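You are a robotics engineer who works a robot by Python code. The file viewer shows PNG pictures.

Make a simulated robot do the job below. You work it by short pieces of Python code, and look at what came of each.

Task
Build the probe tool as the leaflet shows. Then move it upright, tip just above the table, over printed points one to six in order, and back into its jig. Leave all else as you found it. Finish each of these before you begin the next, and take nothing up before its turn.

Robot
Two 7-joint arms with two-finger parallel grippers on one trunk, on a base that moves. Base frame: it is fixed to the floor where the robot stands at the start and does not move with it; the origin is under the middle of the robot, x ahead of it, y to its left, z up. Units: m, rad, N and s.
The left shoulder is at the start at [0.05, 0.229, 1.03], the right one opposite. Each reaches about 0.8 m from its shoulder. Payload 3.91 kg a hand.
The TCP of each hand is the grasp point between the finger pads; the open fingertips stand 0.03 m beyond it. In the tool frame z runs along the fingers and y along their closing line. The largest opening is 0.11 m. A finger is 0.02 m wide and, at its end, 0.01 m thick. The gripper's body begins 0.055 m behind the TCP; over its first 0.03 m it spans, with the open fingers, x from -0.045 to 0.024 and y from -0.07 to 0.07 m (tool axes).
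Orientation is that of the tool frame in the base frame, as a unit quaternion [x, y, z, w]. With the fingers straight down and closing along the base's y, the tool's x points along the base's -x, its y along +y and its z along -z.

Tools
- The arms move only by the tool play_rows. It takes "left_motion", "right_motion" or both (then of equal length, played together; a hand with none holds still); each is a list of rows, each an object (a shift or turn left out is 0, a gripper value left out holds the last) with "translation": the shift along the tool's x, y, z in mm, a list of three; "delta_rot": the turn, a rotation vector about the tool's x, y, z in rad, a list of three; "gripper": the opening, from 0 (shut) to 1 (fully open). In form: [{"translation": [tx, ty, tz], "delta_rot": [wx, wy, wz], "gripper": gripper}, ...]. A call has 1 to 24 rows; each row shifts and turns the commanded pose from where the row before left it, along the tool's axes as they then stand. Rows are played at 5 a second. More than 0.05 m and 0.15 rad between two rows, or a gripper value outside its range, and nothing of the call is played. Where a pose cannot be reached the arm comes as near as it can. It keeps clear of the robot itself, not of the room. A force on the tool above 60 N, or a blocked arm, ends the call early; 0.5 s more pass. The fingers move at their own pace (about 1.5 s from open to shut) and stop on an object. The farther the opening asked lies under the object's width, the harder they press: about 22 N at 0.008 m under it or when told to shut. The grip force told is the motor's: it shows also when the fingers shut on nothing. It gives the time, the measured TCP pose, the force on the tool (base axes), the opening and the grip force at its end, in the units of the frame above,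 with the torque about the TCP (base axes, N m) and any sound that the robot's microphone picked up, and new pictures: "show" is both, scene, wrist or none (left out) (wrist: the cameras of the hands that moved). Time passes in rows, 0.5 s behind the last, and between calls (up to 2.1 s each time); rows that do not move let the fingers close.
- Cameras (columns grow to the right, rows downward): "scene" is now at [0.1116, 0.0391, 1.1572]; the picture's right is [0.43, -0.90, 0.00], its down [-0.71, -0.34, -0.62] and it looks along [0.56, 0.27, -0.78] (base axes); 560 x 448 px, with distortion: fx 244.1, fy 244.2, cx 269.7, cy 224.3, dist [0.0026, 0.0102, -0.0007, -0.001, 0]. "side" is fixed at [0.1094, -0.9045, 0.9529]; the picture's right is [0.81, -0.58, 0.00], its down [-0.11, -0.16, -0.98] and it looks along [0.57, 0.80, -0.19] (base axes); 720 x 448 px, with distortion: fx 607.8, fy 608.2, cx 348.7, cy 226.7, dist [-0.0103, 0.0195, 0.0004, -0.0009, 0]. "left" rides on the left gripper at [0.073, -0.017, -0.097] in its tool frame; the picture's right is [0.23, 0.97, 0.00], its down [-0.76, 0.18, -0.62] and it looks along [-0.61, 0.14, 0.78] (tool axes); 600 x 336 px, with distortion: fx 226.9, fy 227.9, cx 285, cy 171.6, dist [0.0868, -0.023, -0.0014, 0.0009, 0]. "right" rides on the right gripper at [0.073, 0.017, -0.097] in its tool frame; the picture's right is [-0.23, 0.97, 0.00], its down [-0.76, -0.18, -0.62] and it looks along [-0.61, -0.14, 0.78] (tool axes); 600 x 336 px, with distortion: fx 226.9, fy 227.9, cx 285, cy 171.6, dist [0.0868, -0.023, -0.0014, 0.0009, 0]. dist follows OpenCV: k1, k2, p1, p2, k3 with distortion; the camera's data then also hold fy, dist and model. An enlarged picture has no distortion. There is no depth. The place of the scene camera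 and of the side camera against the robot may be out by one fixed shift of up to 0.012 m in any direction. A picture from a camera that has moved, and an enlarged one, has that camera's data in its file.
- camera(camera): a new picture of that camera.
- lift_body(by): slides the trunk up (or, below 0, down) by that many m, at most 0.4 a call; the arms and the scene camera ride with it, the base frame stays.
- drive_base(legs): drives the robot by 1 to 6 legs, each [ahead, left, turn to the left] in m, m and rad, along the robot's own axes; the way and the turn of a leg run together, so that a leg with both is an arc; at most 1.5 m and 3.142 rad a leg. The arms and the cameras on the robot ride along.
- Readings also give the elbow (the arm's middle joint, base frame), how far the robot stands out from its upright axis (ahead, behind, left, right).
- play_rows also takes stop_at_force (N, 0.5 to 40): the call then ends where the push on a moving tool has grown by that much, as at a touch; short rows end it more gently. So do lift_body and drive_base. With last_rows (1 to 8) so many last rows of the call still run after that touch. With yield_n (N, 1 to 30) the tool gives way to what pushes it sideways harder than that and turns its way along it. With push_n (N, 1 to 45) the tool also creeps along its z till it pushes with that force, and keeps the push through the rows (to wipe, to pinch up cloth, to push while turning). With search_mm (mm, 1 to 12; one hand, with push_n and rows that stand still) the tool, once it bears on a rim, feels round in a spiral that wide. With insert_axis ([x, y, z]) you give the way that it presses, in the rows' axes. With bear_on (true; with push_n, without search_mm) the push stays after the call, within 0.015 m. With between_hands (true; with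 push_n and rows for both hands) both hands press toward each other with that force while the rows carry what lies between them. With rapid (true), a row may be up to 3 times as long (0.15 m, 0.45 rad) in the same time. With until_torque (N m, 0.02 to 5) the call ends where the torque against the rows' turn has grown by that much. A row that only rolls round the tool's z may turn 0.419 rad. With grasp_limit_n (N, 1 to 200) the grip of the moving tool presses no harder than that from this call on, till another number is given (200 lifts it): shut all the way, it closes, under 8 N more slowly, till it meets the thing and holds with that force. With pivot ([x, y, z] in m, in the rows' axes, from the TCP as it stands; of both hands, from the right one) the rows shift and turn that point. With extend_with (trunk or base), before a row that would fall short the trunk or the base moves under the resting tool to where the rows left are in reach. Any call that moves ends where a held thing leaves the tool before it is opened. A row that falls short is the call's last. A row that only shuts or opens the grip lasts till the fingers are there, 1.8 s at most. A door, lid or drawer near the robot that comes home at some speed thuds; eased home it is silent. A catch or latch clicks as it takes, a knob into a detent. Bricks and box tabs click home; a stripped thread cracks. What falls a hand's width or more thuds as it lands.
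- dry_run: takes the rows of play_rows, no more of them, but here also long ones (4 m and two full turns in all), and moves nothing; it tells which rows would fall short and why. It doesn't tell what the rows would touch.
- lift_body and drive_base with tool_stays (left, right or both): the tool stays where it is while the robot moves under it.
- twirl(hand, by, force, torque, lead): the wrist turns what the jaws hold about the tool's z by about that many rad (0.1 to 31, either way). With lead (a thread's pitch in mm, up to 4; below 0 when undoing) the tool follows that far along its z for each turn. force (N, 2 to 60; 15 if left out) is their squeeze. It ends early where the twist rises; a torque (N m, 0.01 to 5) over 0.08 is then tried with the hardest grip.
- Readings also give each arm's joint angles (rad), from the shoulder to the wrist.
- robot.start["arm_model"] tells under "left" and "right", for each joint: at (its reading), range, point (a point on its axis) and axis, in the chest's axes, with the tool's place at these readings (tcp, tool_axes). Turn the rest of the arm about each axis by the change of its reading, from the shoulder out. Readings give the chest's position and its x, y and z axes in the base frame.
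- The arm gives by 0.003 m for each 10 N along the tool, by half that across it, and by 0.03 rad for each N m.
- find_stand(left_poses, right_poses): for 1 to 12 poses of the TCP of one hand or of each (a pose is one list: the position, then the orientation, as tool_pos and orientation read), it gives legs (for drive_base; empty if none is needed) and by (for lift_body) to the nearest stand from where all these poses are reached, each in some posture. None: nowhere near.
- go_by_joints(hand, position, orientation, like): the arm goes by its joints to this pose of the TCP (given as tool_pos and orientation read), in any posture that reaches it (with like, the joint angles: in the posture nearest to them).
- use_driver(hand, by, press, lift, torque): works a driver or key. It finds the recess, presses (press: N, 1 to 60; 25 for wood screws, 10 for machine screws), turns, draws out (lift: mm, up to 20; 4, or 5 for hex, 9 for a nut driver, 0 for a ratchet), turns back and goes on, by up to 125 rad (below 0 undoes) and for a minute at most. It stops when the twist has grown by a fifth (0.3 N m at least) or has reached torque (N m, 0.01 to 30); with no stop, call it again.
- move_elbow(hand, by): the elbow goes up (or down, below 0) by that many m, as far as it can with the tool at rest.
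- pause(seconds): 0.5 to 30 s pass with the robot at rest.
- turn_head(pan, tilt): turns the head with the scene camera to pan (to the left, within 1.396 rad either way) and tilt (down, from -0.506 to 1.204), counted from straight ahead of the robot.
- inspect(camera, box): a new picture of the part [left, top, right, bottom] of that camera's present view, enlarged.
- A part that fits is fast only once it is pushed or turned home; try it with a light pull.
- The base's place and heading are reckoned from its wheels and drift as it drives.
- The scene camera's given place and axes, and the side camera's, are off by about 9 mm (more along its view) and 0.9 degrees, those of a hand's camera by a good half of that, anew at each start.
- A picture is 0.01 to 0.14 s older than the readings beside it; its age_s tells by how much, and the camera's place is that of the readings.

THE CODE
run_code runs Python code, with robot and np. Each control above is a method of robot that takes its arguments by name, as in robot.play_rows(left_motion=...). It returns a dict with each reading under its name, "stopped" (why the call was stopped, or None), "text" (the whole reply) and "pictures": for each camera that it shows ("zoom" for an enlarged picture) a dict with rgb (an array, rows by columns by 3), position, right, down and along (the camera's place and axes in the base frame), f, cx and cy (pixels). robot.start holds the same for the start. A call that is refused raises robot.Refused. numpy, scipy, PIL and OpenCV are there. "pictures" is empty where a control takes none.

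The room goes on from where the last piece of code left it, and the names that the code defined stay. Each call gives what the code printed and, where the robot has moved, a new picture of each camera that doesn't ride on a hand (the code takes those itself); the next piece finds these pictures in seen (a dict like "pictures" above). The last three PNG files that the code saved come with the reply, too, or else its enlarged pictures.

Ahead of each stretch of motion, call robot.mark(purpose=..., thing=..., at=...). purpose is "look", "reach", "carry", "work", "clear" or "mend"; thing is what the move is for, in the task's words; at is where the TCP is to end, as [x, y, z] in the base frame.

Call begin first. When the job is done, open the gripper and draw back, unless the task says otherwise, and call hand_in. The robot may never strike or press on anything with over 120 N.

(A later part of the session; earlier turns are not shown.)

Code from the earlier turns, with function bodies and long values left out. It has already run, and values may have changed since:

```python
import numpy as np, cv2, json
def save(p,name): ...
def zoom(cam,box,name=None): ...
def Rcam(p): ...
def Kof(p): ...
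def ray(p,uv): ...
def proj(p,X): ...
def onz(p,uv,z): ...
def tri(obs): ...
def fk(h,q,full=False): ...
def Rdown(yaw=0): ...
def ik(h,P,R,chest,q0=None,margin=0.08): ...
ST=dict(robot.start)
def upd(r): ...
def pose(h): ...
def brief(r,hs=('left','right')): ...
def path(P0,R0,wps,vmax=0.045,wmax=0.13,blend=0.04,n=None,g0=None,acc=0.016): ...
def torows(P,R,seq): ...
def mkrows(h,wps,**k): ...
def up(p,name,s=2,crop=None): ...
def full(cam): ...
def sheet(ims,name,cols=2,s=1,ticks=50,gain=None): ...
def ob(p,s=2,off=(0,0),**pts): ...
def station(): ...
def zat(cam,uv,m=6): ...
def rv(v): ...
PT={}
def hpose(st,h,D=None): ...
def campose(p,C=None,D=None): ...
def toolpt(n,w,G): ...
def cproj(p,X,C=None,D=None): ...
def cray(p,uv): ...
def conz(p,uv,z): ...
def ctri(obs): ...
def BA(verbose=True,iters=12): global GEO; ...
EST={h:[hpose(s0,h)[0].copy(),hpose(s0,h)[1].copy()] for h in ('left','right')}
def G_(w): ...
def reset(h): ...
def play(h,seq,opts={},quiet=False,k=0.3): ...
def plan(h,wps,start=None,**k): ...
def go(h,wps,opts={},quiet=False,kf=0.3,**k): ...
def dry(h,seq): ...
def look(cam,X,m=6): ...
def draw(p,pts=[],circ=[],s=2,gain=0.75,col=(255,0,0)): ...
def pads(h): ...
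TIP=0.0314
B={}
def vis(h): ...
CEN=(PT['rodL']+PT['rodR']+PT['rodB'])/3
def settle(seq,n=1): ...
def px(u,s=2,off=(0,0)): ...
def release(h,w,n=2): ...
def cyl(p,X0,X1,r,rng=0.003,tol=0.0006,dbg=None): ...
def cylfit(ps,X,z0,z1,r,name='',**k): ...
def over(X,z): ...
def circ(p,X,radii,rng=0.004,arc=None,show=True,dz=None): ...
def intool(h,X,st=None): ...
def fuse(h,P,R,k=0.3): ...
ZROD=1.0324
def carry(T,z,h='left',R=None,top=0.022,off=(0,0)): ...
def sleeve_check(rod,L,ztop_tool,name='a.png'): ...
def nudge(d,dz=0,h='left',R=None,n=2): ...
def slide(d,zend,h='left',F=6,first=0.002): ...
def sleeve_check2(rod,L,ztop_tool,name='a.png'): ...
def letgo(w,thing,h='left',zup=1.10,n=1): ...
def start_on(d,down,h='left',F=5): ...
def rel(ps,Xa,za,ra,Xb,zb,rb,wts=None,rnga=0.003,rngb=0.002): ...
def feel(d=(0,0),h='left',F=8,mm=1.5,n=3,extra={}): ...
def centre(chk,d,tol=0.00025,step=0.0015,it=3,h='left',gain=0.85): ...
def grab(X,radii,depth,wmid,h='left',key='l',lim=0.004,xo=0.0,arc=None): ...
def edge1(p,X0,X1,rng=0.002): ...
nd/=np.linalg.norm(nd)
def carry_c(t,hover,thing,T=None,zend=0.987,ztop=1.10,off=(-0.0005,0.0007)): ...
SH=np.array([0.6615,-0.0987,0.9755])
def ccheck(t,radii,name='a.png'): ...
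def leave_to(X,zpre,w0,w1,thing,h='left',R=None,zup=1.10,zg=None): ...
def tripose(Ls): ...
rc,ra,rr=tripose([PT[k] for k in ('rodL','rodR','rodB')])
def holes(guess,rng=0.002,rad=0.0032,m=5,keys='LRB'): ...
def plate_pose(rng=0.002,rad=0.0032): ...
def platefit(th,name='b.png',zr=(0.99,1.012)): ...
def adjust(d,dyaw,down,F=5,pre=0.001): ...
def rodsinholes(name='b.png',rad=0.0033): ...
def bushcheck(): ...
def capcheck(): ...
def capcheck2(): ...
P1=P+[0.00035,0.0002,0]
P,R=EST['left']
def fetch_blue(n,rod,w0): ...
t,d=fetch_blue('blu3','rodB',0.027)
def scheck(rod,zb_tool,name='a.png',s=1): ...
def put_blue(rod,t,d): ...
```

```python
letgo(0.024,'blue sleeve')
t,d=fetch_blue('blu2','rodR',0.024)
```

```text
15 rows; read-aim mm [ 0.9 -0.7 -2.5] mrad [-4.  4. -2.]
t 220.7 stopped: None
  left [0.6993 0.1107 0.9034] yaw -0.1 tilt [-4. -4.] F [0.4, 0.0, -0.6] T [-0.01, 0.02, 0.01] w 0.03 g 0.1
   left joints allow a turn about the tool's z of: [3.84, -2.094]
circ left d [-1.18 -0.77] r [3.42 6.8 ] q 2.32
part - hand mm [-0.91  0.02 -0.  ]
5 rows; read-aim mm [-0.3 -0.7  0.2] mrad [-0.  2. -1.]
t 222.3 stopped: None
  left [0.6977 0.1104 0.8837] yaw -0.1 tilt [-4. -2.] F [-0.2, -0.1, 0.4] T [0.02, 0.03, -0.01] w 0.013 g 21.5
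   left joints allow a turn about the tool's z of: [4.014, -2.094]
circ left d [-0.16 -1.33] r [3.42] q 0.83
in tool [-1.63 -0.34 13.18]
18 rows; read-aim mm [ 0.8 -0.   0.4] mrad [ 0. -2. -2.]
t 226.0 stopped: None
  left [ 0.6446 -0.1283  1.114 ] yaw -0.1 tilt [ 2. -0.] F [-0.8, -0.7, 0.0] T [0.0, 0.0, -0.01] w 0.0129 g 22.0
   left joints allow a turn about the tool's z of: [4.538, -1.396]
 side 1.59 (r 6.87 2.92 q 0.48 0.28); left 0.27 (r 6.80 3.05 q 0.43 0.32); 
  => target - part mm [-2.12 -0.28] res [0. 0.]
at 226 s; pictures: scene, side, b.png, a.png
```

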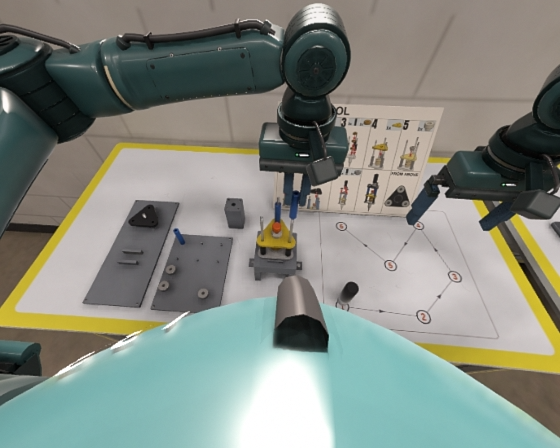

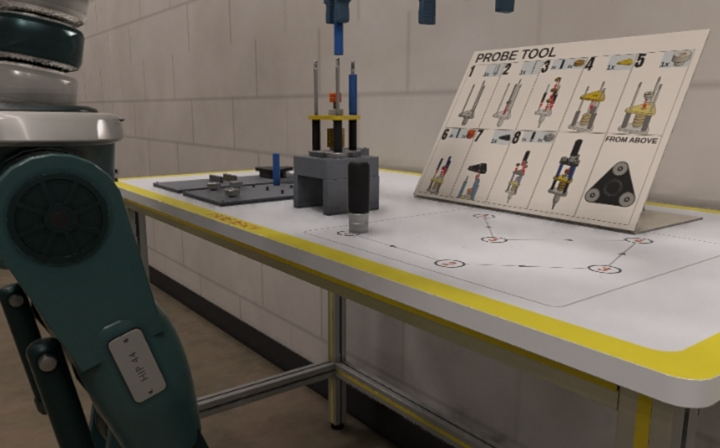

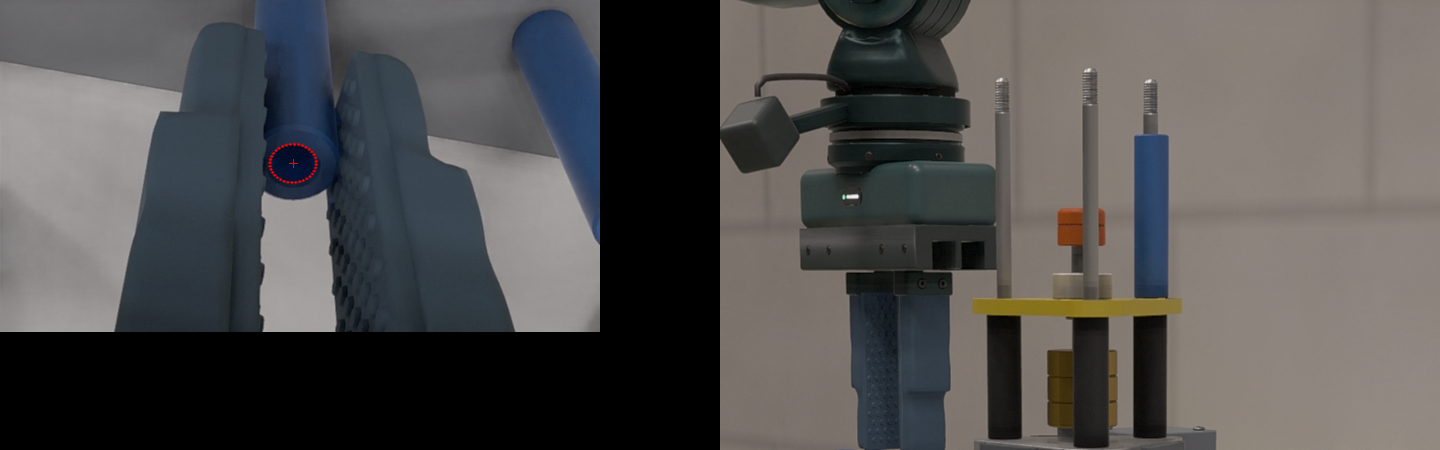

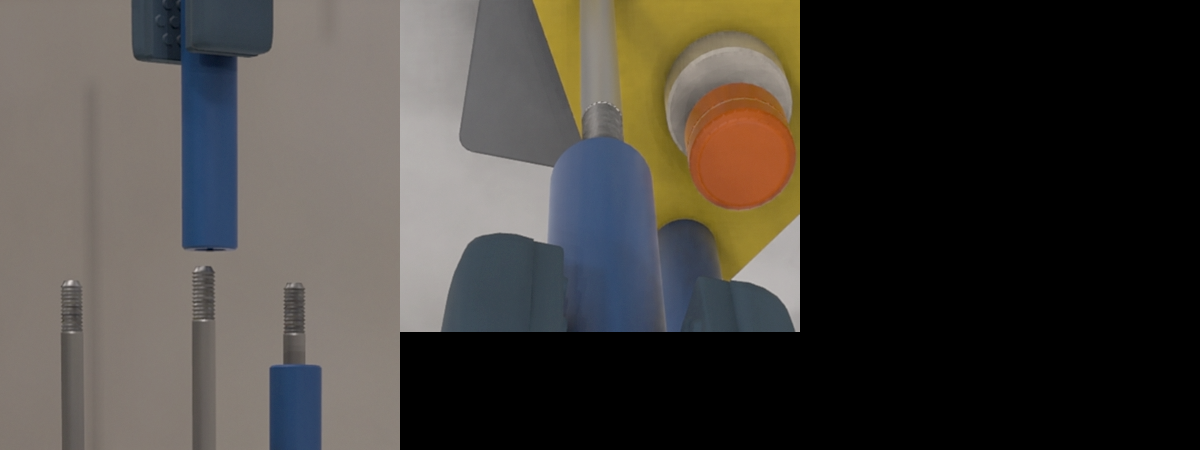

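```python
def put_blue(rod,t,d):
    zb=0.064+t[2];gap=pose('left')[0][2]-zb-ZROD
    r=start_on(0.85*np.array(d),gap+0.009)
    d=scheck(rod,zb,name=None)
    assert not r['stopped'] and np.abs(d).max()<0.0015
    r=feel(F=12,mm=2,n=1)
    z=pose('left')[0][2]-zb;print('sleeve bottom z',z);assert z<0.9505
put_blue('rodR',t,d)
letgo(0.024,'blue sleeve')
t,d=fetch_blue('blu1','rodL',0.024)
```

```text
7 rows; read-aim mm [ 1.2 -1.3  0.2] mrad [ 0. -2. -2.]
t 227.9 stopped: None
  left [ 0.6432 -0.1298  1.1004] yaw -0.1 tilt [ 2. -0.] F [0.0, 0.1, 0.2] T [0.02, 0.0, -0.01] w 0.0129 g 22.5
   left joints allow a turn about the tool's z of: [4.538, -1.396]
 side 0.28 (r 6.85 2.95 q 0.47 0.27); left 0.17 (r 6.85 3.02 q 0.46 0.32); 
  => target - part mm [-0.26  0.11] res [0. 0.]
t 249.7 stopped: None
  left [ 0.641  -0.1294  1.024 ] yaw -1.0 tilt [ 3.9 -6. ] F [1.3, -3.3, 5.9] T [-0.03, 0.02, 0.04] w 0.0129 g 22.1
   left joints allow a turn about the tool's z of: [4.538, -1.571] | the left tool went since the first touch: [-0.0012, 0.0004, -0.0004]
sleeve bottom z 0.9468191628146877
18 rows; read-aim mm [-7.1  4.1 -3.2] mrad [ 6.  4. 22.]
t 254.5 stopped: None
  left [0.6901 0.1705 0.9028] yaw 1.3 tilt [-4.1  6. ] F [0.6, 0.1, 0.4] T [0.0, 0.01, 0.0] w 0.0296 g 0.1
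   left joints allow a turn about the tool's z of: [3.84, -2.269]
circ left d [-2.33  0.07] r [3.38 6.84] q 2.29
part - hand mm [ 5.9  -4.26 -0.  ]
Traceback (most recent call last):
  File "code77", line 11, in <module>
    t,d=fetch_blue('blu1','rodL',0.024)
        ~~~~~~~~~~^^^^^^^^^^^^^^^^^^^^^
  File "code74", line 8, in fetch_blue
    t,C=grab(X,[0.0035,0.007],0.019,0.022)
        ~~~~^^^^^^^^^^^^^^^^^^^^^^^^^^^^^^
  File "code44", line 4, in grab
    assert np.abs(d).max()<lim
           ^^^^^^^^^^^^^^^^^^^
AssertionError
at 255 s; pictures: scene, side, 517_zoom.png, 522_zoom.png, 524_zoom.png
```

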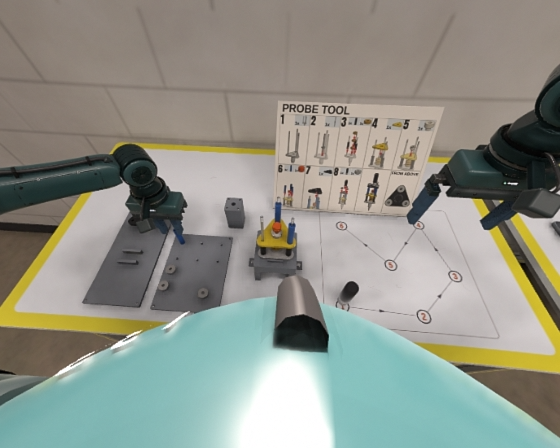

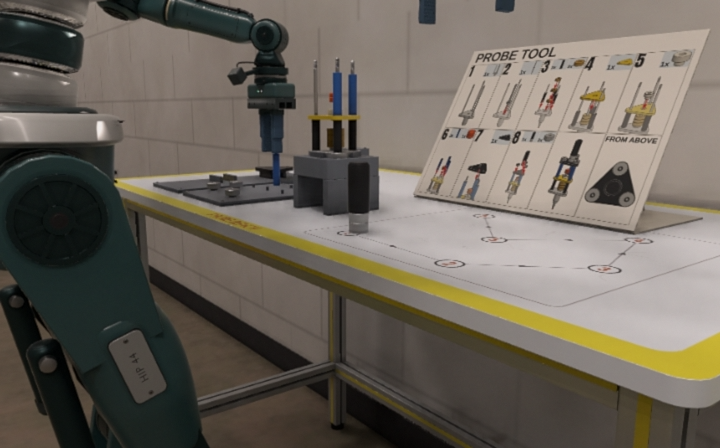

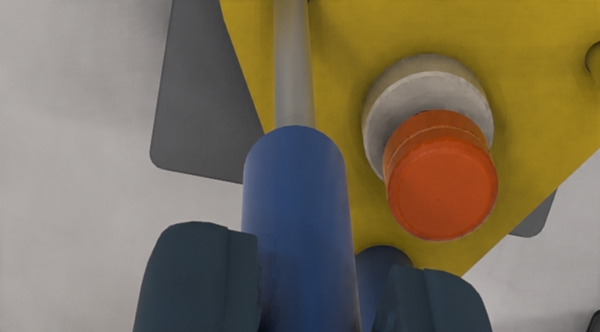

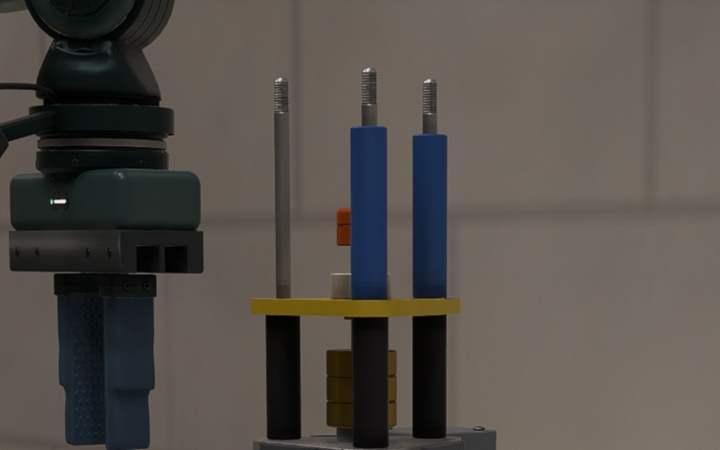

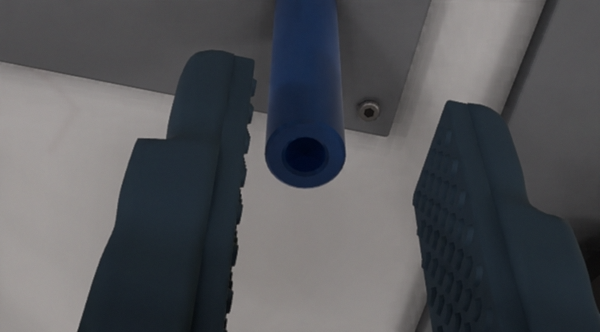

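```python
X=PT['blu1'];P=EST['left'][0]
E=P+[0.0059,-0.0043,0];E[2]=X[2]+TIP-0.019
seq=plan('left',[(over(E,P[2]-0.004),Rdown()),(E,None,G_(0.022))],vmax=0.01,acc=0.005,blend=0.004)
play('left',seq+[(seq[-1][0],seq[-1][1],0.0)],k=0.5)
B['l']=look('left',X,4);C=circ(B['l'],X,[0.0035]);t=intool('left',C);print(t*1e3)
assert 0.012<ST['left_grip_width']<0.0145
robot.mark(purpose='carry',thing='blue sleeve',at=[float(v) for v in over(PT['rodL'],1.025)])
carry(PT['rodL'],ZROD+0.064+t[2]+0.004,off=(t[0]-0.0005,0.0005))
d=scheck('rodL',0.064+t[2])
```

```text
6 rows; read-aim mm [0.4 0.4 2.2] mrad [ 2. -2.  0.]
t 256.3 stopped: None
  left [0.6964 0.1666 0.8852] yaw 0.0 tilt [2. 2.] F [0.2, -0.1, 0.1] T [0.01, 0.01, 0.01] w 0.0131 g 21.5
   left joints allow a turn about the tool's z of: [3.84, -2.269]
circ left d [-0.87 -0.01] r [3.42] q 0.82
[-0.9032 -0.2819 14.6358]
18 rows; read-aim mm [-0.5 -0.6  1.3] mrad [ 2. -2.  0.]
t 260.2 stopped: None
  left [ 0.6413 -0.0704  1.1163] yaw 0.0 tilt [2. 2.] F [0.7, 0.5, 0.8] T [0.01, -0.02, -0.02] w 0.013 g 22.1
   left joints allow a turn about the tool's z of: [4.363, -1.571]
 side 0.68 (r 6.87 2.92 q 0.41 0.28); left 0.70 (r 6.90 3.07 q 0.63 0.38); 
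  => target - part mm [-0.41  0.62] res [-0. -0.]
at 260 s; pictures: scene, side, a.png
```

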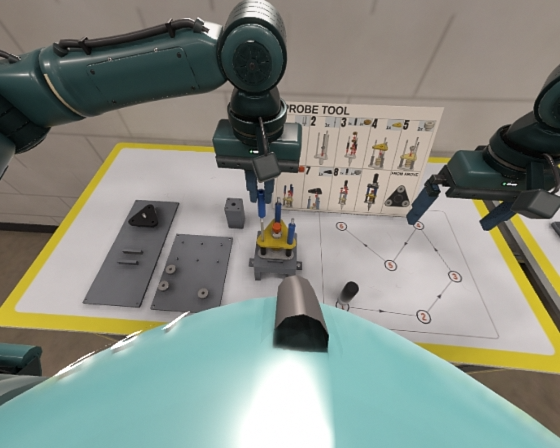

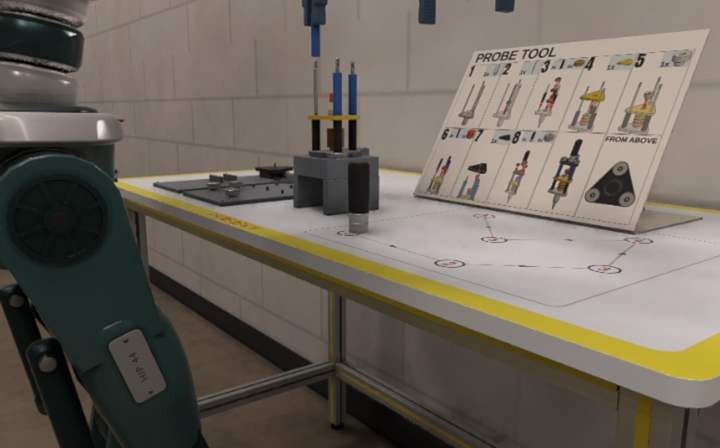

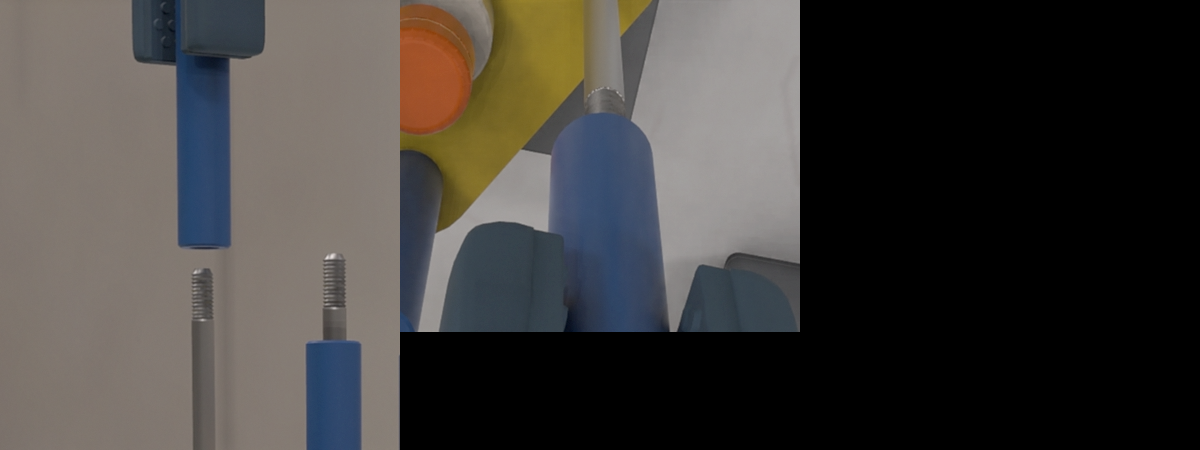

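```python
zb=0.064+t[2]
P,R=EST['left'];P1=P+[0.6*d[0],0.6*d[1],-0.002];dzr=P[2]-pose('left')[0][2]
seq=[(P1-[0,0,z*1e-3],R,None) for z in (0,3,7,11,15,19)]
seq+=plan('left',[(over(P1,0.9477+zb+0.0003+dzr),)],start=(seq[-1][0],R,None),vmax=0.01,acc=0.006)
r=play('left',seq,dict(stop_at_force=5),k=0)
z=pose('left')[0][2]-zb;print(z)
if 1.012<z<1.026:
    d=scheck('rodL',zb);r=feel(F=12,mm=2,n=1)
print('sleeve bottom z',pose('left')[0][2]-zb)
B['d']=look('side',over(CEN,0.985),4);sheet([draw(B['d'],s=1)],'c.png',cols=1)
```

```text
15 rows; read-aim mm [-0.3 -1.7 -0.1] mrad [ 4. -2.  0.]
t 264.6 stopped: None
  left [ 0.6413 -0.0711  1.0253] yaw 0.0 tilt [2. 4.] F [-0.5, 1.7, 3.2] T [0.07, 0.01, -0.03] w 0.013 g 22.5
   left joints allow a turn about the tool's z of: [4.363, -1.571]
0.9466642312450605
sleeve bottom z 0.9466642312450605
at 265 s; pictures: scene, side, c.png
```

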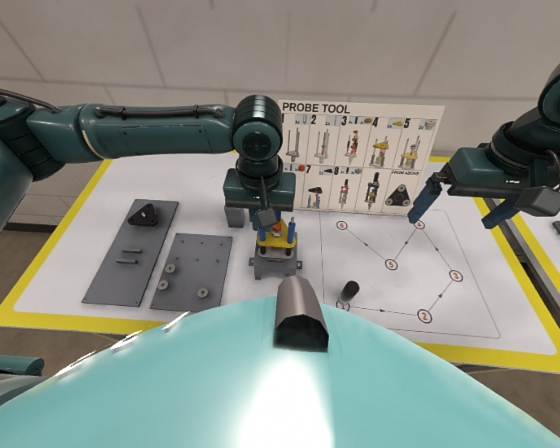

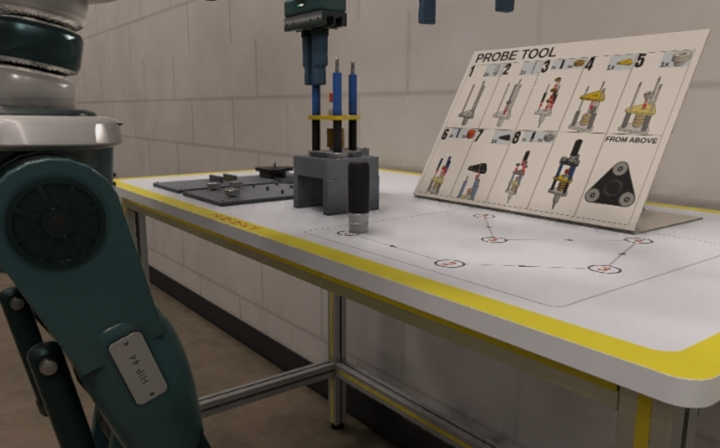

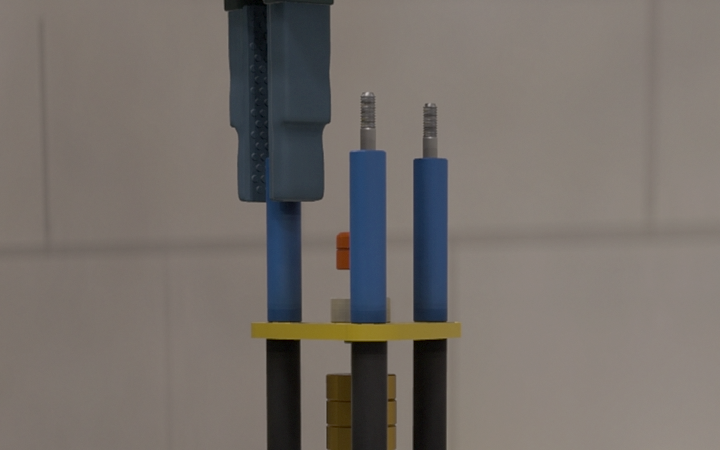

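```python
letgo(0.024,'blue sleeve')
kc,ka,kr=tripose([PT[k] for k in ('kL','kR','kB')]);print(kc,np.degrees(ka),kr)
Rk=Rdown(ka+np.radians(30));X=kc+Rk@[0,0.0085,0]
leave_to(X,X[2]+TIP+0.016,0.024,0.095,'black plate',R=Rk,zg=X[2]+TIP-0.009)
B['l']=look('left',kc,2.2)
H=holes([PT[k] for k in ('kL','kR','kB')],0.004,m=4);c,a,rr_=tripose(H);print(c,np.degrees(a),rr_,intool('left',c)*1e3)
B['s']=look('scene',over(rc,1.02));B['d']=look('side',over(rc,1.02));B['d2']=look('side',kc)
Ts=[circ(B['s'],over(PT['rod'+k],ZROD),[0.002],rng=0.002) for k in 'LRB'];c2,a2,r2=tripose(Ts);print('rods (scene)',c2,np.degrees(a2),r2)
print([np.round(cyl(B['d'],over(PT['rod'+k],1.013),over(PT['rod'+k],1.018),0.003,rng=0.002)[1]*1e3,2) for k in 'LRB'])
sheet([draw(B['l'],H+pads('left'),[(h,0.013) for h in H],s=1.2,gain=0.5),draw(B['d2'],[kc]+pads('left'),s=1,gain=0.5),draw(B['s'],Ts,s=1),draw(B['d'],Ts,s=1)],'b.png',cols=2)
```

```text
[0.7622 0.2929 0.8288] 1.1904246086141566 [0.034  0.034  0.0341]
21 rows; read-aim mm [ 0.4 -1.6  0.3] mrad [ 2.5 -1.4 -2.1]
t 269.6 stopped: None
  left [0.7582 0.2986 0.8765] yaw 31.1 tilt [1.4 2.5] F [0.0, -0.7, 0.3] T [0.02, -0.03, 0.05] w 0.0949 g 0.1
   left joints allow a turn about the tool's z of: [3.84, -2.094]
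circ left d [-1.22 -0.95] r [3.28] q 0.96
circ left d [-1.06 -0.82] r [3.28] q 0.82
circ left d [-1.54 -0.76] r [3.28] q 1.18
[0.7609 0.2921 0.8288] 1.3451414013500491 [0.0339 0.0338 0.0338] [ 1.1442 -7.0755 47.6975]
circ scene d [0.3  0.57] r [1.92] q 0.90
circ scene d [-0.1   0.23] r [1.96] q 0.94
circ scene d [ 0.15 -0.29] r [1.92] q 0.87
rods (scene) [ 0.661  -0.099   1.0324] 0.9269022164721092 [0.0341 0.0341 0.034 ]
[np.float64(0.2), np.float64(0.47), np.float64(-0.08)]
at 270 s; pictures: scene, side, b.png
```

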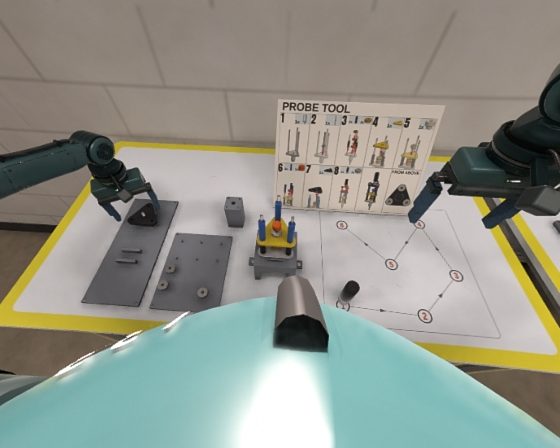

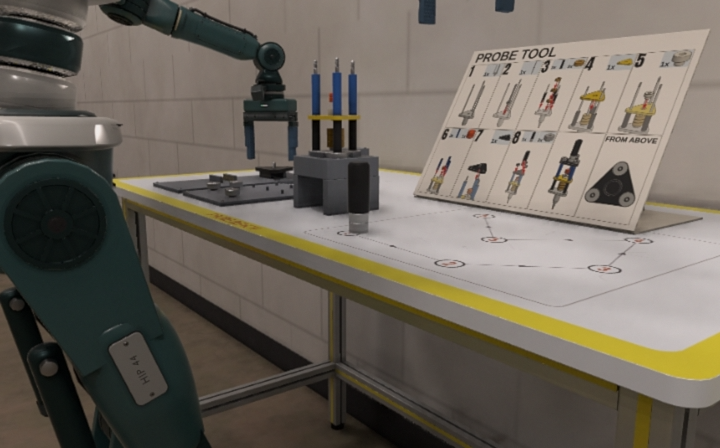

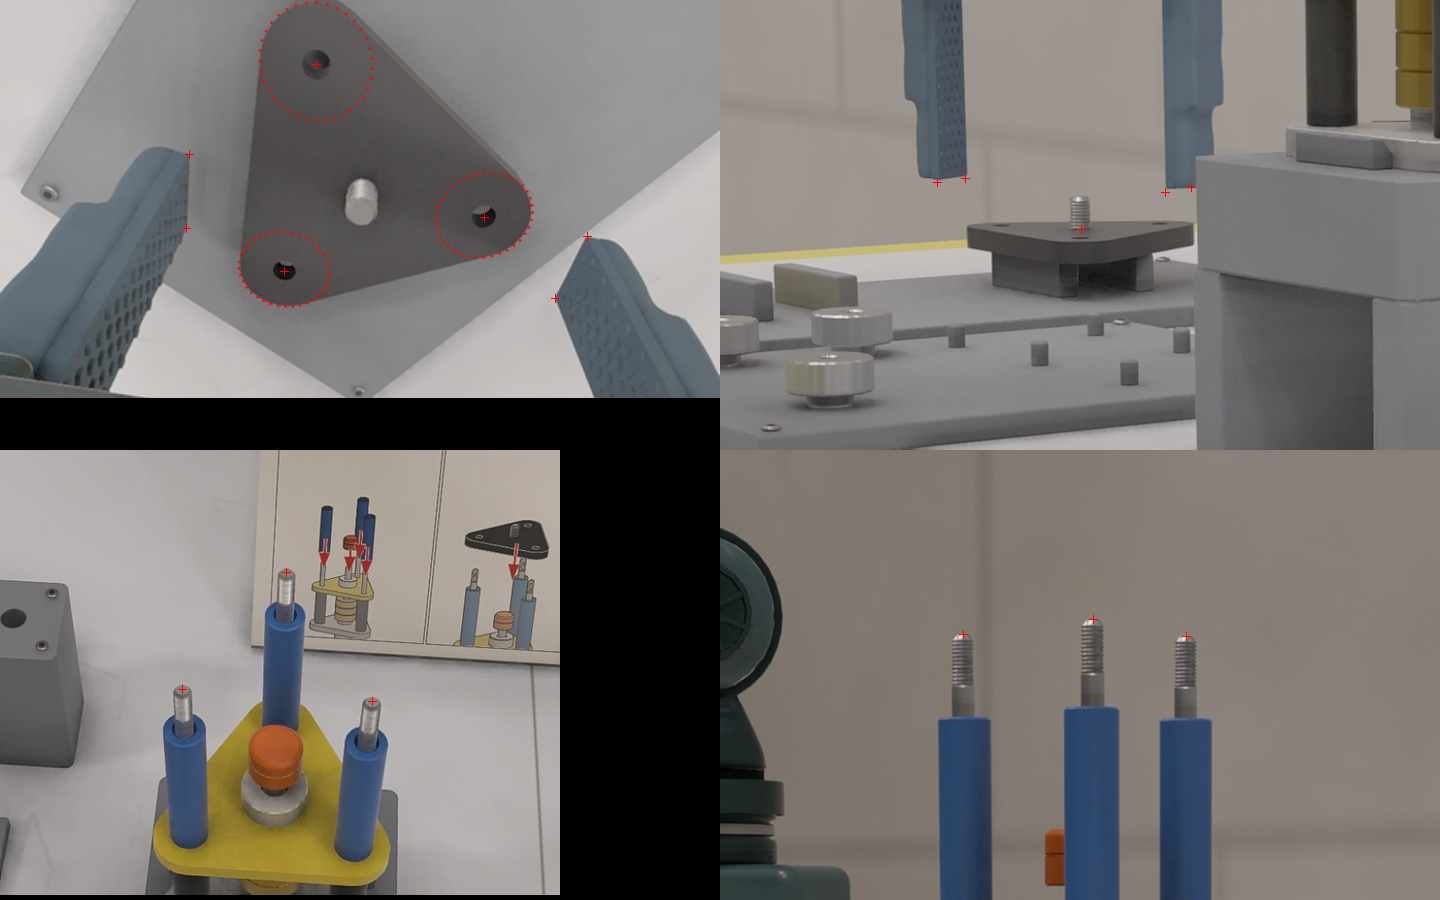

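```python
P,R=EST['left'];E=over(P+R@[0.0007,0.0013,0],kc[2]+TIP-0.0108)
seq=plan('left',[(E,None,G_(0.086))],vmax=0.012,acc=0.005)
play('left',seq+[(seq[-1][0],seq[-1][1],0.0)],k=0.5)
assert 0.073<ST['left_grip_width']<0.079
H=holes([PT[k] for k in ('kL','kR','kB')],0.003,rad=0.0033);c,a,rr_=tripose(H)
o=campose(B['hL'])[0];s_=0.03397/rr_.mean();HT=[intool('left',o+(h-o)*s_) for h in H];ct=np.mean(HT,0);print(np.array(HT)*1e3,ct*1e3)
at=np.arctan2(HT[0][0]-ct[0],HT[0][1]-ct[1]);print('twist in hand mrad',at*1e3)
ra=np.radians(0.95);rc=np.array([0.6608,-0.0990,ZROD])
P=EST['left'][0].copy();Rp=Rdown(ra+np.radians(30)-at);E=over(rc,ZROD+0.004+ct[2]+0.008)-Rp@[ct[0],ct[1],0]+[-0.0005,-0.0003,0]
robot.mark(purpose='carry',thing='black plate',at=[float(v) for v in over(E,1.04)])
seq=plan('left',[(P+[0,0,0.05],),(over(P+[-0.01,-0.03,0],1.095),Rp),(over(E,1.095),),(E,)],blend=[0.02,0.1,0.022],vmax=0.04,acc=0.008)
play('left',settle(seq),k=0.5)
H,HT=plate_pose(rad=0.0033);print(np.array(HT)*1e3);c,a,_=tripose(H);print('plate by reading',c,np.degrees(a))
B['s']=look('scene',over(rc,1.03));B['d']=look('side',over(rc,1.035))
Hs=[circ(B['s'],h,[0.0033],rng=0.003) for h in H];c,a,r_=tripose(Hs);print('scene holes',c,np.degrees(a),r_)
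sheet([draw(B['s'],Hs,s=1.3,gain=0.5),draw(B['d'],[h-[0,0,0.0095] for h in Hs],s=2,gain=0.45)[200:650,300:1140]],'b.png',cols=2)
```

```text
6 rows; read-aim mm [ 1.4 -0.2  0.1] mrad [-2.6 -1.8 -3. ]
t 271.9 stopped: None
  left [0.7581 0.2999 0.8495] yaw 31.0 tilt [ 2.5 -1.4] F [1.1, -2.7, 0.4] T [-0.04, 0.01, -0.03] w 0.0763 g 22.0
   left joints allow a turn about the tool's z of: [3.665, -2.094]
circ left d [ 0.07 -0.77] r [3.34] q 1.07
circ left d [ 0.04 -0.51] r [3.34] q 0.72
circ left d [-0.15 -0.61] r [3.3] q 1.41
[[  0.4231  25.3701  21.005 ]
 [ 29.5661 -25.5817  21.0975]
 [-29.3447 -25.4591  21.1754]] [ 0.2149 -8.5569 21.0927]
twist in hand mrad 6.13903553901243
22 rows; read-aim mm [ 1.5  1.3 -1.3] mrad [0.9 4.4 0.6]
t 276.5 stopped: None
  left [ 0.6576 -0.0905  1.0642] yaw 30.6 tilt [-4.4  0.9] F [-0.3, -0.1, -0.9] T [0.02, -0.03, 0.01] w 0.0763 g 22.0
   left joints allow a turn about the tool's z of: [4.887, -1.047]
circ left d [ 0.   -0.01] r [3.34] q 0.92
circ left d [ 0.01 -0.07] r [3.42] q 0.90
circ left d [0.05 0.  ] r [3.26] q 1.01
[[  0.4974  25.3185  20.8911]
 [ 29.6348 -25.6418  20.9834]
 [-29.2904 -25.4795  21.0611]]
plate by reading [ 0.6616 -0.098   1.0432] 0.8926264113197306
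circ scene d [1.64 0.6 ] r [3.14] q 1.16
circ scene d [1.64 0.26] r [3.14] q 1.22
circ scene d [1.4  0.34] r [3.22] q 1.25
scene holes [ 0.6632 -0.0976  1.0432] 0.8415820554186229 [0.0341 0.034  0.0339]
at 277 s; pictures: scene, side, b.png
```

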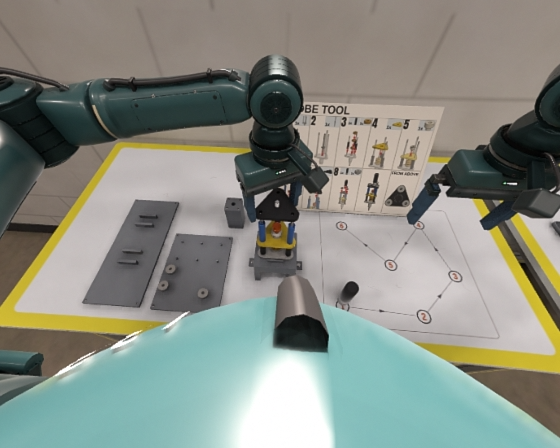

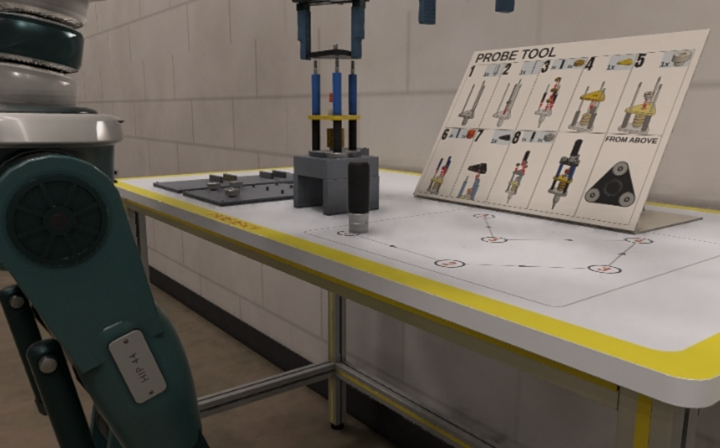

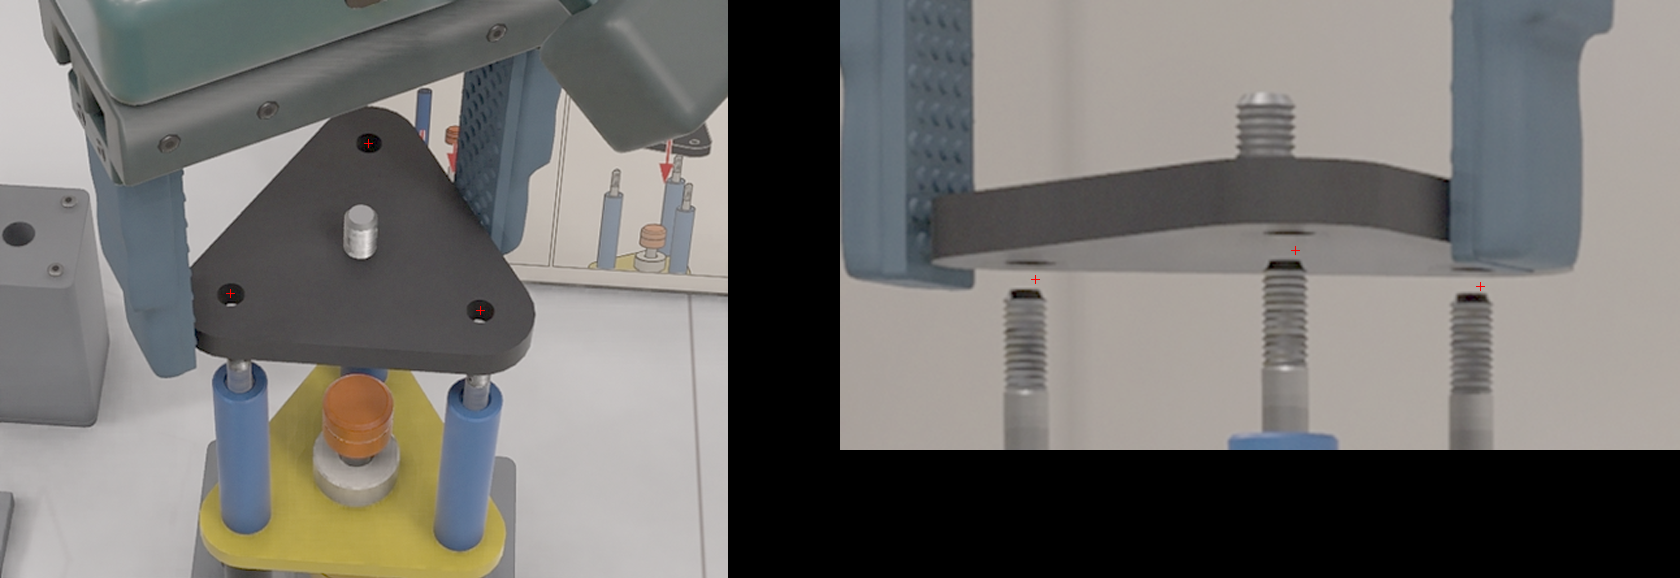

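```python
r=adjust([-0.0011,-0.0008],0.0,0.0135)
def rodsinholes(name='b.png',rad=0.0033):
    P,R,_=hpose(station(),'left');H=[P+R@h for h in HT];T=[];ims=[]
    B['d']=look('side',over(rc,H[0][2]),6)
    e=edge1(B['d'],H[1]-0.010*np.array([0.55,0.83,0])-0.004*nd,H[1]-0.010*np.array([0.55,0.83,0])-0.0065*nd,0.002);dz=e[1]*e[0][2];print('plate top dz',dz)
    for k,h in zip('LRB',H):
        p=look('left',over(h,(h[2]+ZROD)/2),6);B['h'+k]=p;T.append(circ(p,over(h,ZROD-dz),[0.002],rng=0.0008));ims.append(draw(p,[],[(h,rad),(T[-1],0.002)],s=1.5,gain=0.6)[100:400,300:600])
    print('rod - hole mm',((np.array(T)-H)*1e3).round(2).tolist());c,a,r_=tripose(T);c2,a2,_=tripose(H)
    print('shift',((c-c2)[:2]*1e3).round(2),'twist mrad %.1f'%((a-a2)*1e3),'pitch r',r_.mean())
    ims.append(draw(B['d'],s=1)[75:375,150:570]);sheet(ims,name,cols=4)
    return (c-c2)[:2],a-a2
d,da=rodsinholes()
```

```text
7 rows; read-aim mm [ 0.4 -0.8  2.2] mrad [0.4 2.2 0.3]
t 278.2 stopped: None
  left [ 0.6562 -0.0928  1.0535] yaw 30.6 tilt [-4.4  0.9] F [1.1, 1.4, -0.8] T [0.01, 0.01, 0.02] w 0.0763 g 21.6
   left joints allow a turn about the tool's z of: [4.887, -1.047]
plate top dz -0.0009469463114345237
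circ left d [0.23 0.63] r [2.] q 1.57
circ left d [0.3  0.54] r [2.] q 1.33
circ left d [0.15 0.6 ] r [2.04] q 1.52
rod - hole mm [[0.23, 0.63, 0.66], [0.3, 0.54, 0.81], [0.15, 0.6, 1.08]]
shift [0.23 0.59] twist mrad 0.7 pitch r 0.033958006152632364
at 278 s; pictures: scene, side, b.png
```

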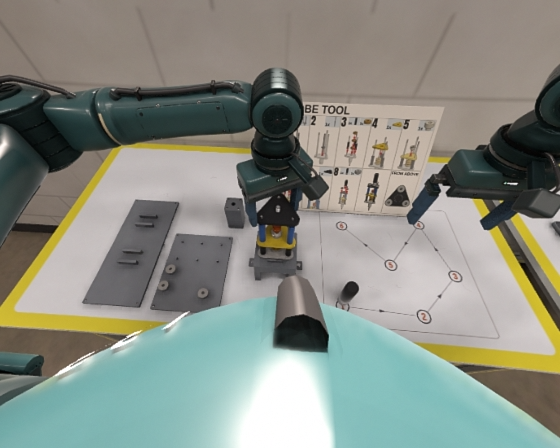

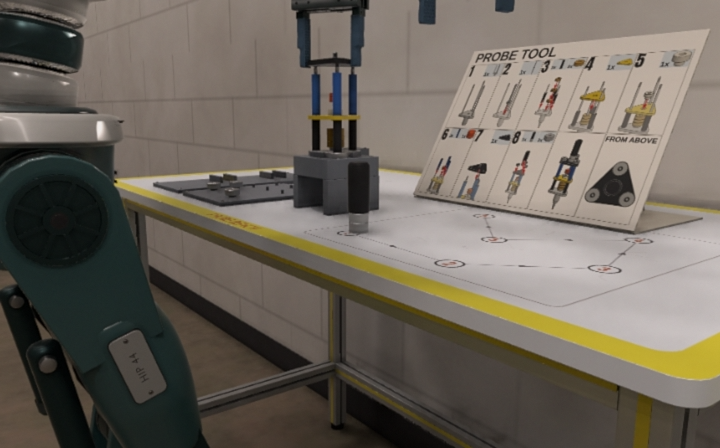

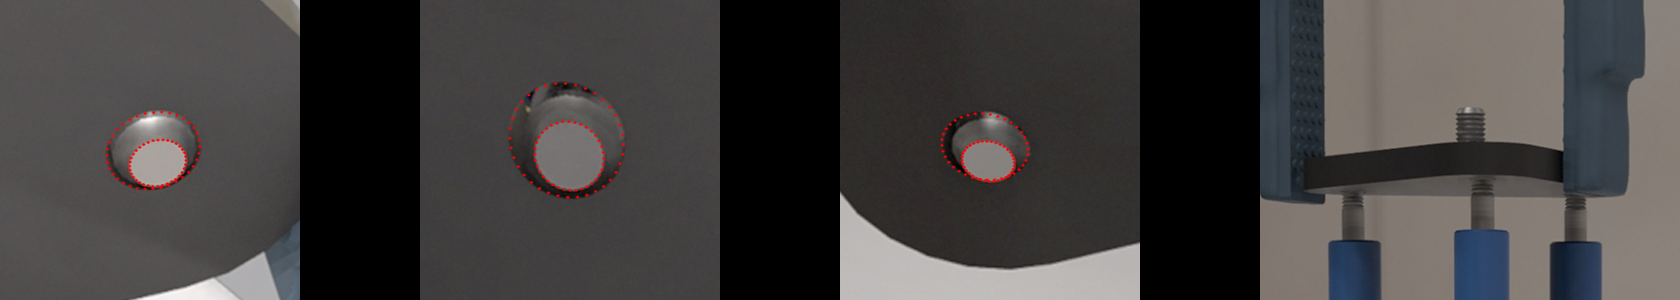

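```python
P,R=EST['left'];P1=P+[0.0002,0.00045,-0.0006]
r=play('left',[(P1-[0,0,z*1e-3],R,None) for z in (0,1.5,3.5,6,9,11.5,13.5,14.5)],dict(stop_at_force=7),k=0)
B['d']=look('side',over(CEN,1.02),6);sheet([draw(B['d'],s=1)],'b.png',cols=1)
```

```text
8 rows; read-aim mm [ 0.3 -0.6 11.5] mrad [-0.4 -2.2 -2.2]
t 279.9 stopped: stopped in row 6 (left hand): the force on the tool changed by as much as was asked; the commanded pose now lies on the row's line, as far along as the tool got
  left [ 0.6563 -0.0921  1.0477] yaw 30.5 tilt [0. 0.] F [0.4, 0.2, -0.5] T [0.02, 0.0, 0.01] w 0.0763 g 21.4
   left joints allow a turn about the tool's z of: [4.887, -1.047] | stopped in row 6 (left hand): the force on the tool changed by as much as was asked; the commanded pose now lies on the row's line, as far along as the tool got
at 280 s; pictures: scene, side, b.png
```

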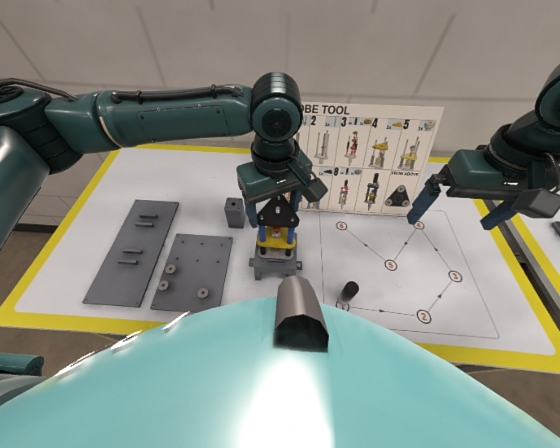

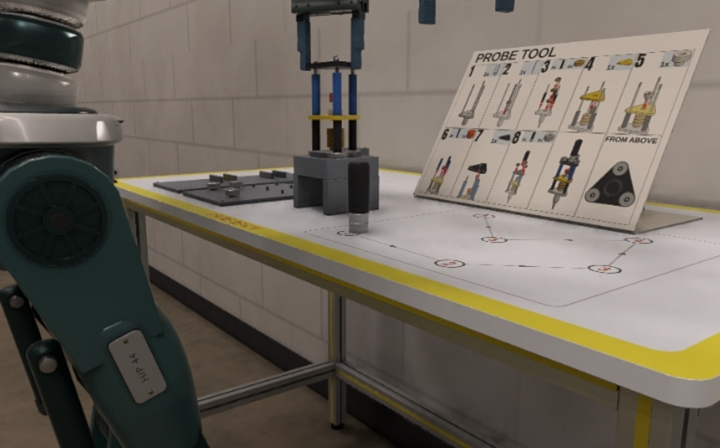

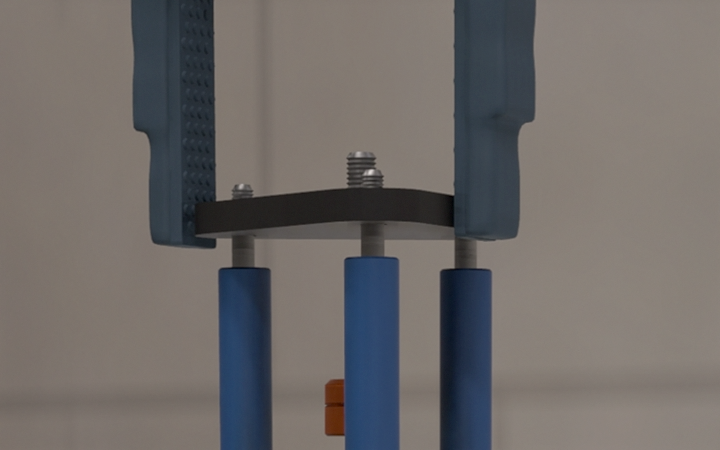

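```python
H,HT=plate_pose(rad=0.0033,rng=0.001);print(np.array(HT)*1e3)
d,da=rodsinholes()
```

```text
circ left d [-0.26  0.3 ] r [3.06] q 0.93
circ left d [0.4  0.37] r [3.42] q 0.90
circ left d [-0.32  0.38] r [3.02] q 0.97
[[  0.2531  25.9074  21.4125]
 [ 28.9097 -25.5492  21.5053]
 [-29.6524 -25.0106  21.5833]]
plate top dz 0.0009973153705617119
circ left d [0.13 0.18] r [2.] q 1.24
circ left d [-0.47  0.05] r [1.96] q 0.85
circ left d [0.1 0.1] r [2.] q 1.26
rod - hole mm [[0.13, 0.18, 5.12], [-0.47, 0.05, 5.21], [0.1, 0.1, 5.29]]
shift [-0.08  0.11] twist mrad -5.3 pitch r 0.034094352064280006
at 280 s; pictures: b.png
```

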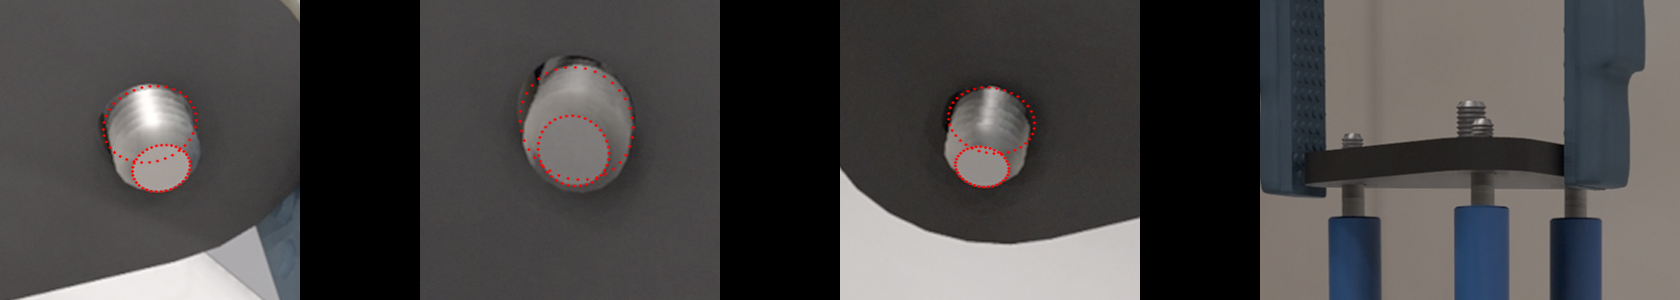

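```python
HT=[np.array(v)*1e-3 for v in ([0.4974,25.3185,20.8911],[29.6348,-25.6418,20.9834],[-29.2904,-25.4795,21.0611])]
P,R=EST['left']
seq=[(P+R@[-0.0001,y*1e-3,0]-[0,0,z*1e-3],R,None) for y,z in ((0.3,0.2),(0.55,0.6),(0.75,1.1),(0.75,2.0),(0.7,4),(0.6,6.5),(0.6,9.5))]
r=play('left',seq,dict(stop_at_force=7),k=0)
B['d']=look('side',over(CEN,1.02),6);sheet([draw(B['d'],s=1)],'b.png',cols=1)
```

```text
7 rows; read-aim mm [0.1 0.4 2.1] mrad [-2.5  1.4 -0. ]
t 281.6 stopped: None
  left [ 0.6562 -0.0911  1.0403] yaw 30.5 tilt [-1.4 -2.5] F [0.5, -2.6, 2.6] T [-0.05, 0.03, 0.0] w 0.0763 g 21.6
   left joints allow a turn about the tool's z of: [4.887, -1.047]
at 282 s; pictures: scene, side, b.png
```

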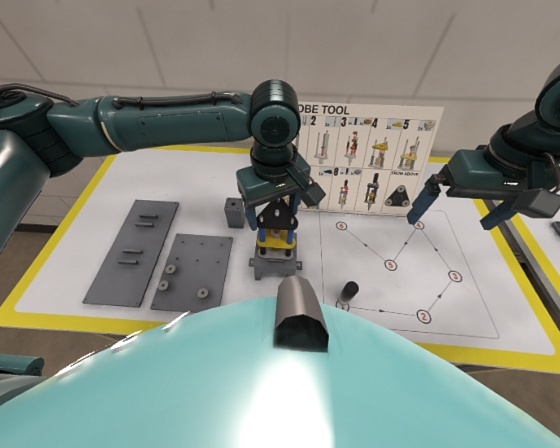

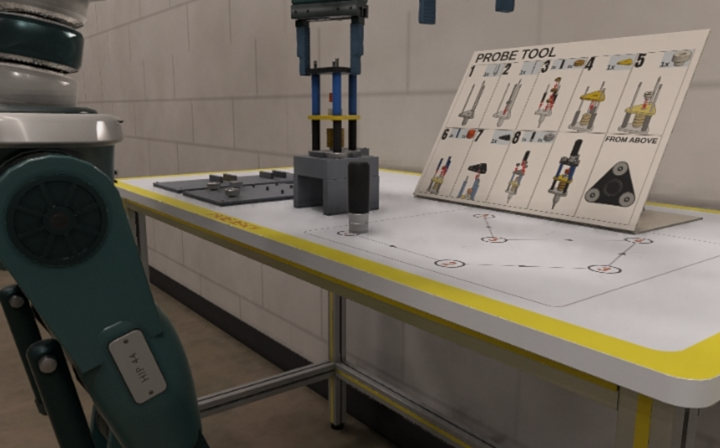

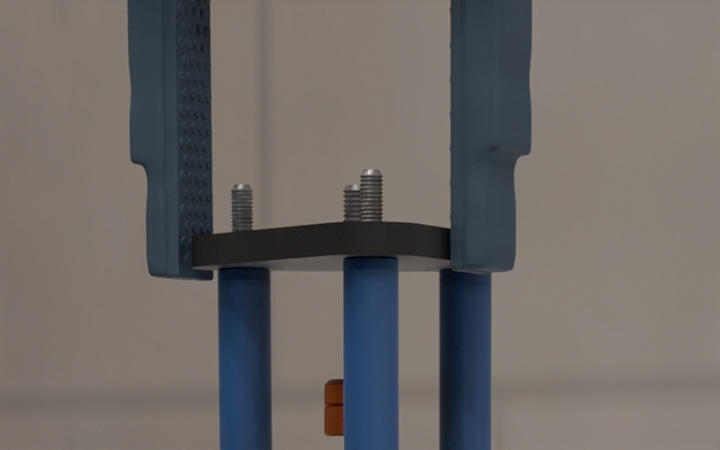

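```python
robot.mark(purpose='clear',thing='black plate',at=[0.656,-0.091,1.10])
P,R=EST['left'];play('left',[(P+[0,-0.0004,0.0012],R,G_(0.088))]*2,k=0.5,quiet=True)
X=PT['nut3']
leave_to(X+[-0.001,0,0],X[2]+TIP+0.005,0.088,0.038,'thumb nut',zg=X[2]+TIP-0.0075)
B['s']=look('scene',over(rc,1.02));B['d']=look('side',over(rc,1.02));B['d2']=look('side',X)
Ts=[circ(B['s'],over(PT['rod'+k],ZROD),[0.002],rng=0.002) for k in 'LRB'];c2,a2,r2=tripose(Ts);print('rods (scene)',c2,np.degrees(a2),r2)
B['l']=look('left',X,6);C=circ(B['l'],X,[0.0035,0.012]);print(intool('left',C)*1e3)
sheet([draw(B['l'],[C],[(C,0.0035),(C,0.012)],s=1.2),draw(B['d2'],[X]+pads('left'),s=1),draw(B['s'],Ts,s=1),draw(B['d'],Ts,s=1)],'b.png',cols=2)
```

```text
16 rows; read-aim mm [-0.8  0.3  1.5] mrad [ 2. -4. -2.]
t 285.8 stopped: None
  left [0.5557 0.0692 0.8588] yaw -0.1 tilt [4. 2.] F [-0.8, 0.6, 0.0] T [0.01, 0.01, 0.02] w 0.0381 g 0.0
   left joints allow a turn about the tool's z of: [4.712, -1.745]
circ scene d [0.18 0.71] r [2.] q 1.31
circ scene d [-0.27  0.53] r [2.] q 1.33
circ scene d [ 0.   -0.05] r [1.92] q 0.85
rods (scene) [ 0.6608 -0.0988  1.0324] 0.9151208061210059 [0.034 0.034 0.034]
circ left d [-0.51 -0.15] r [ 3.66 12.44] q 1.50
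[-1.1871 -0.5223 37.886 ]
at 286 s; pictures: scene, side, b.png
```

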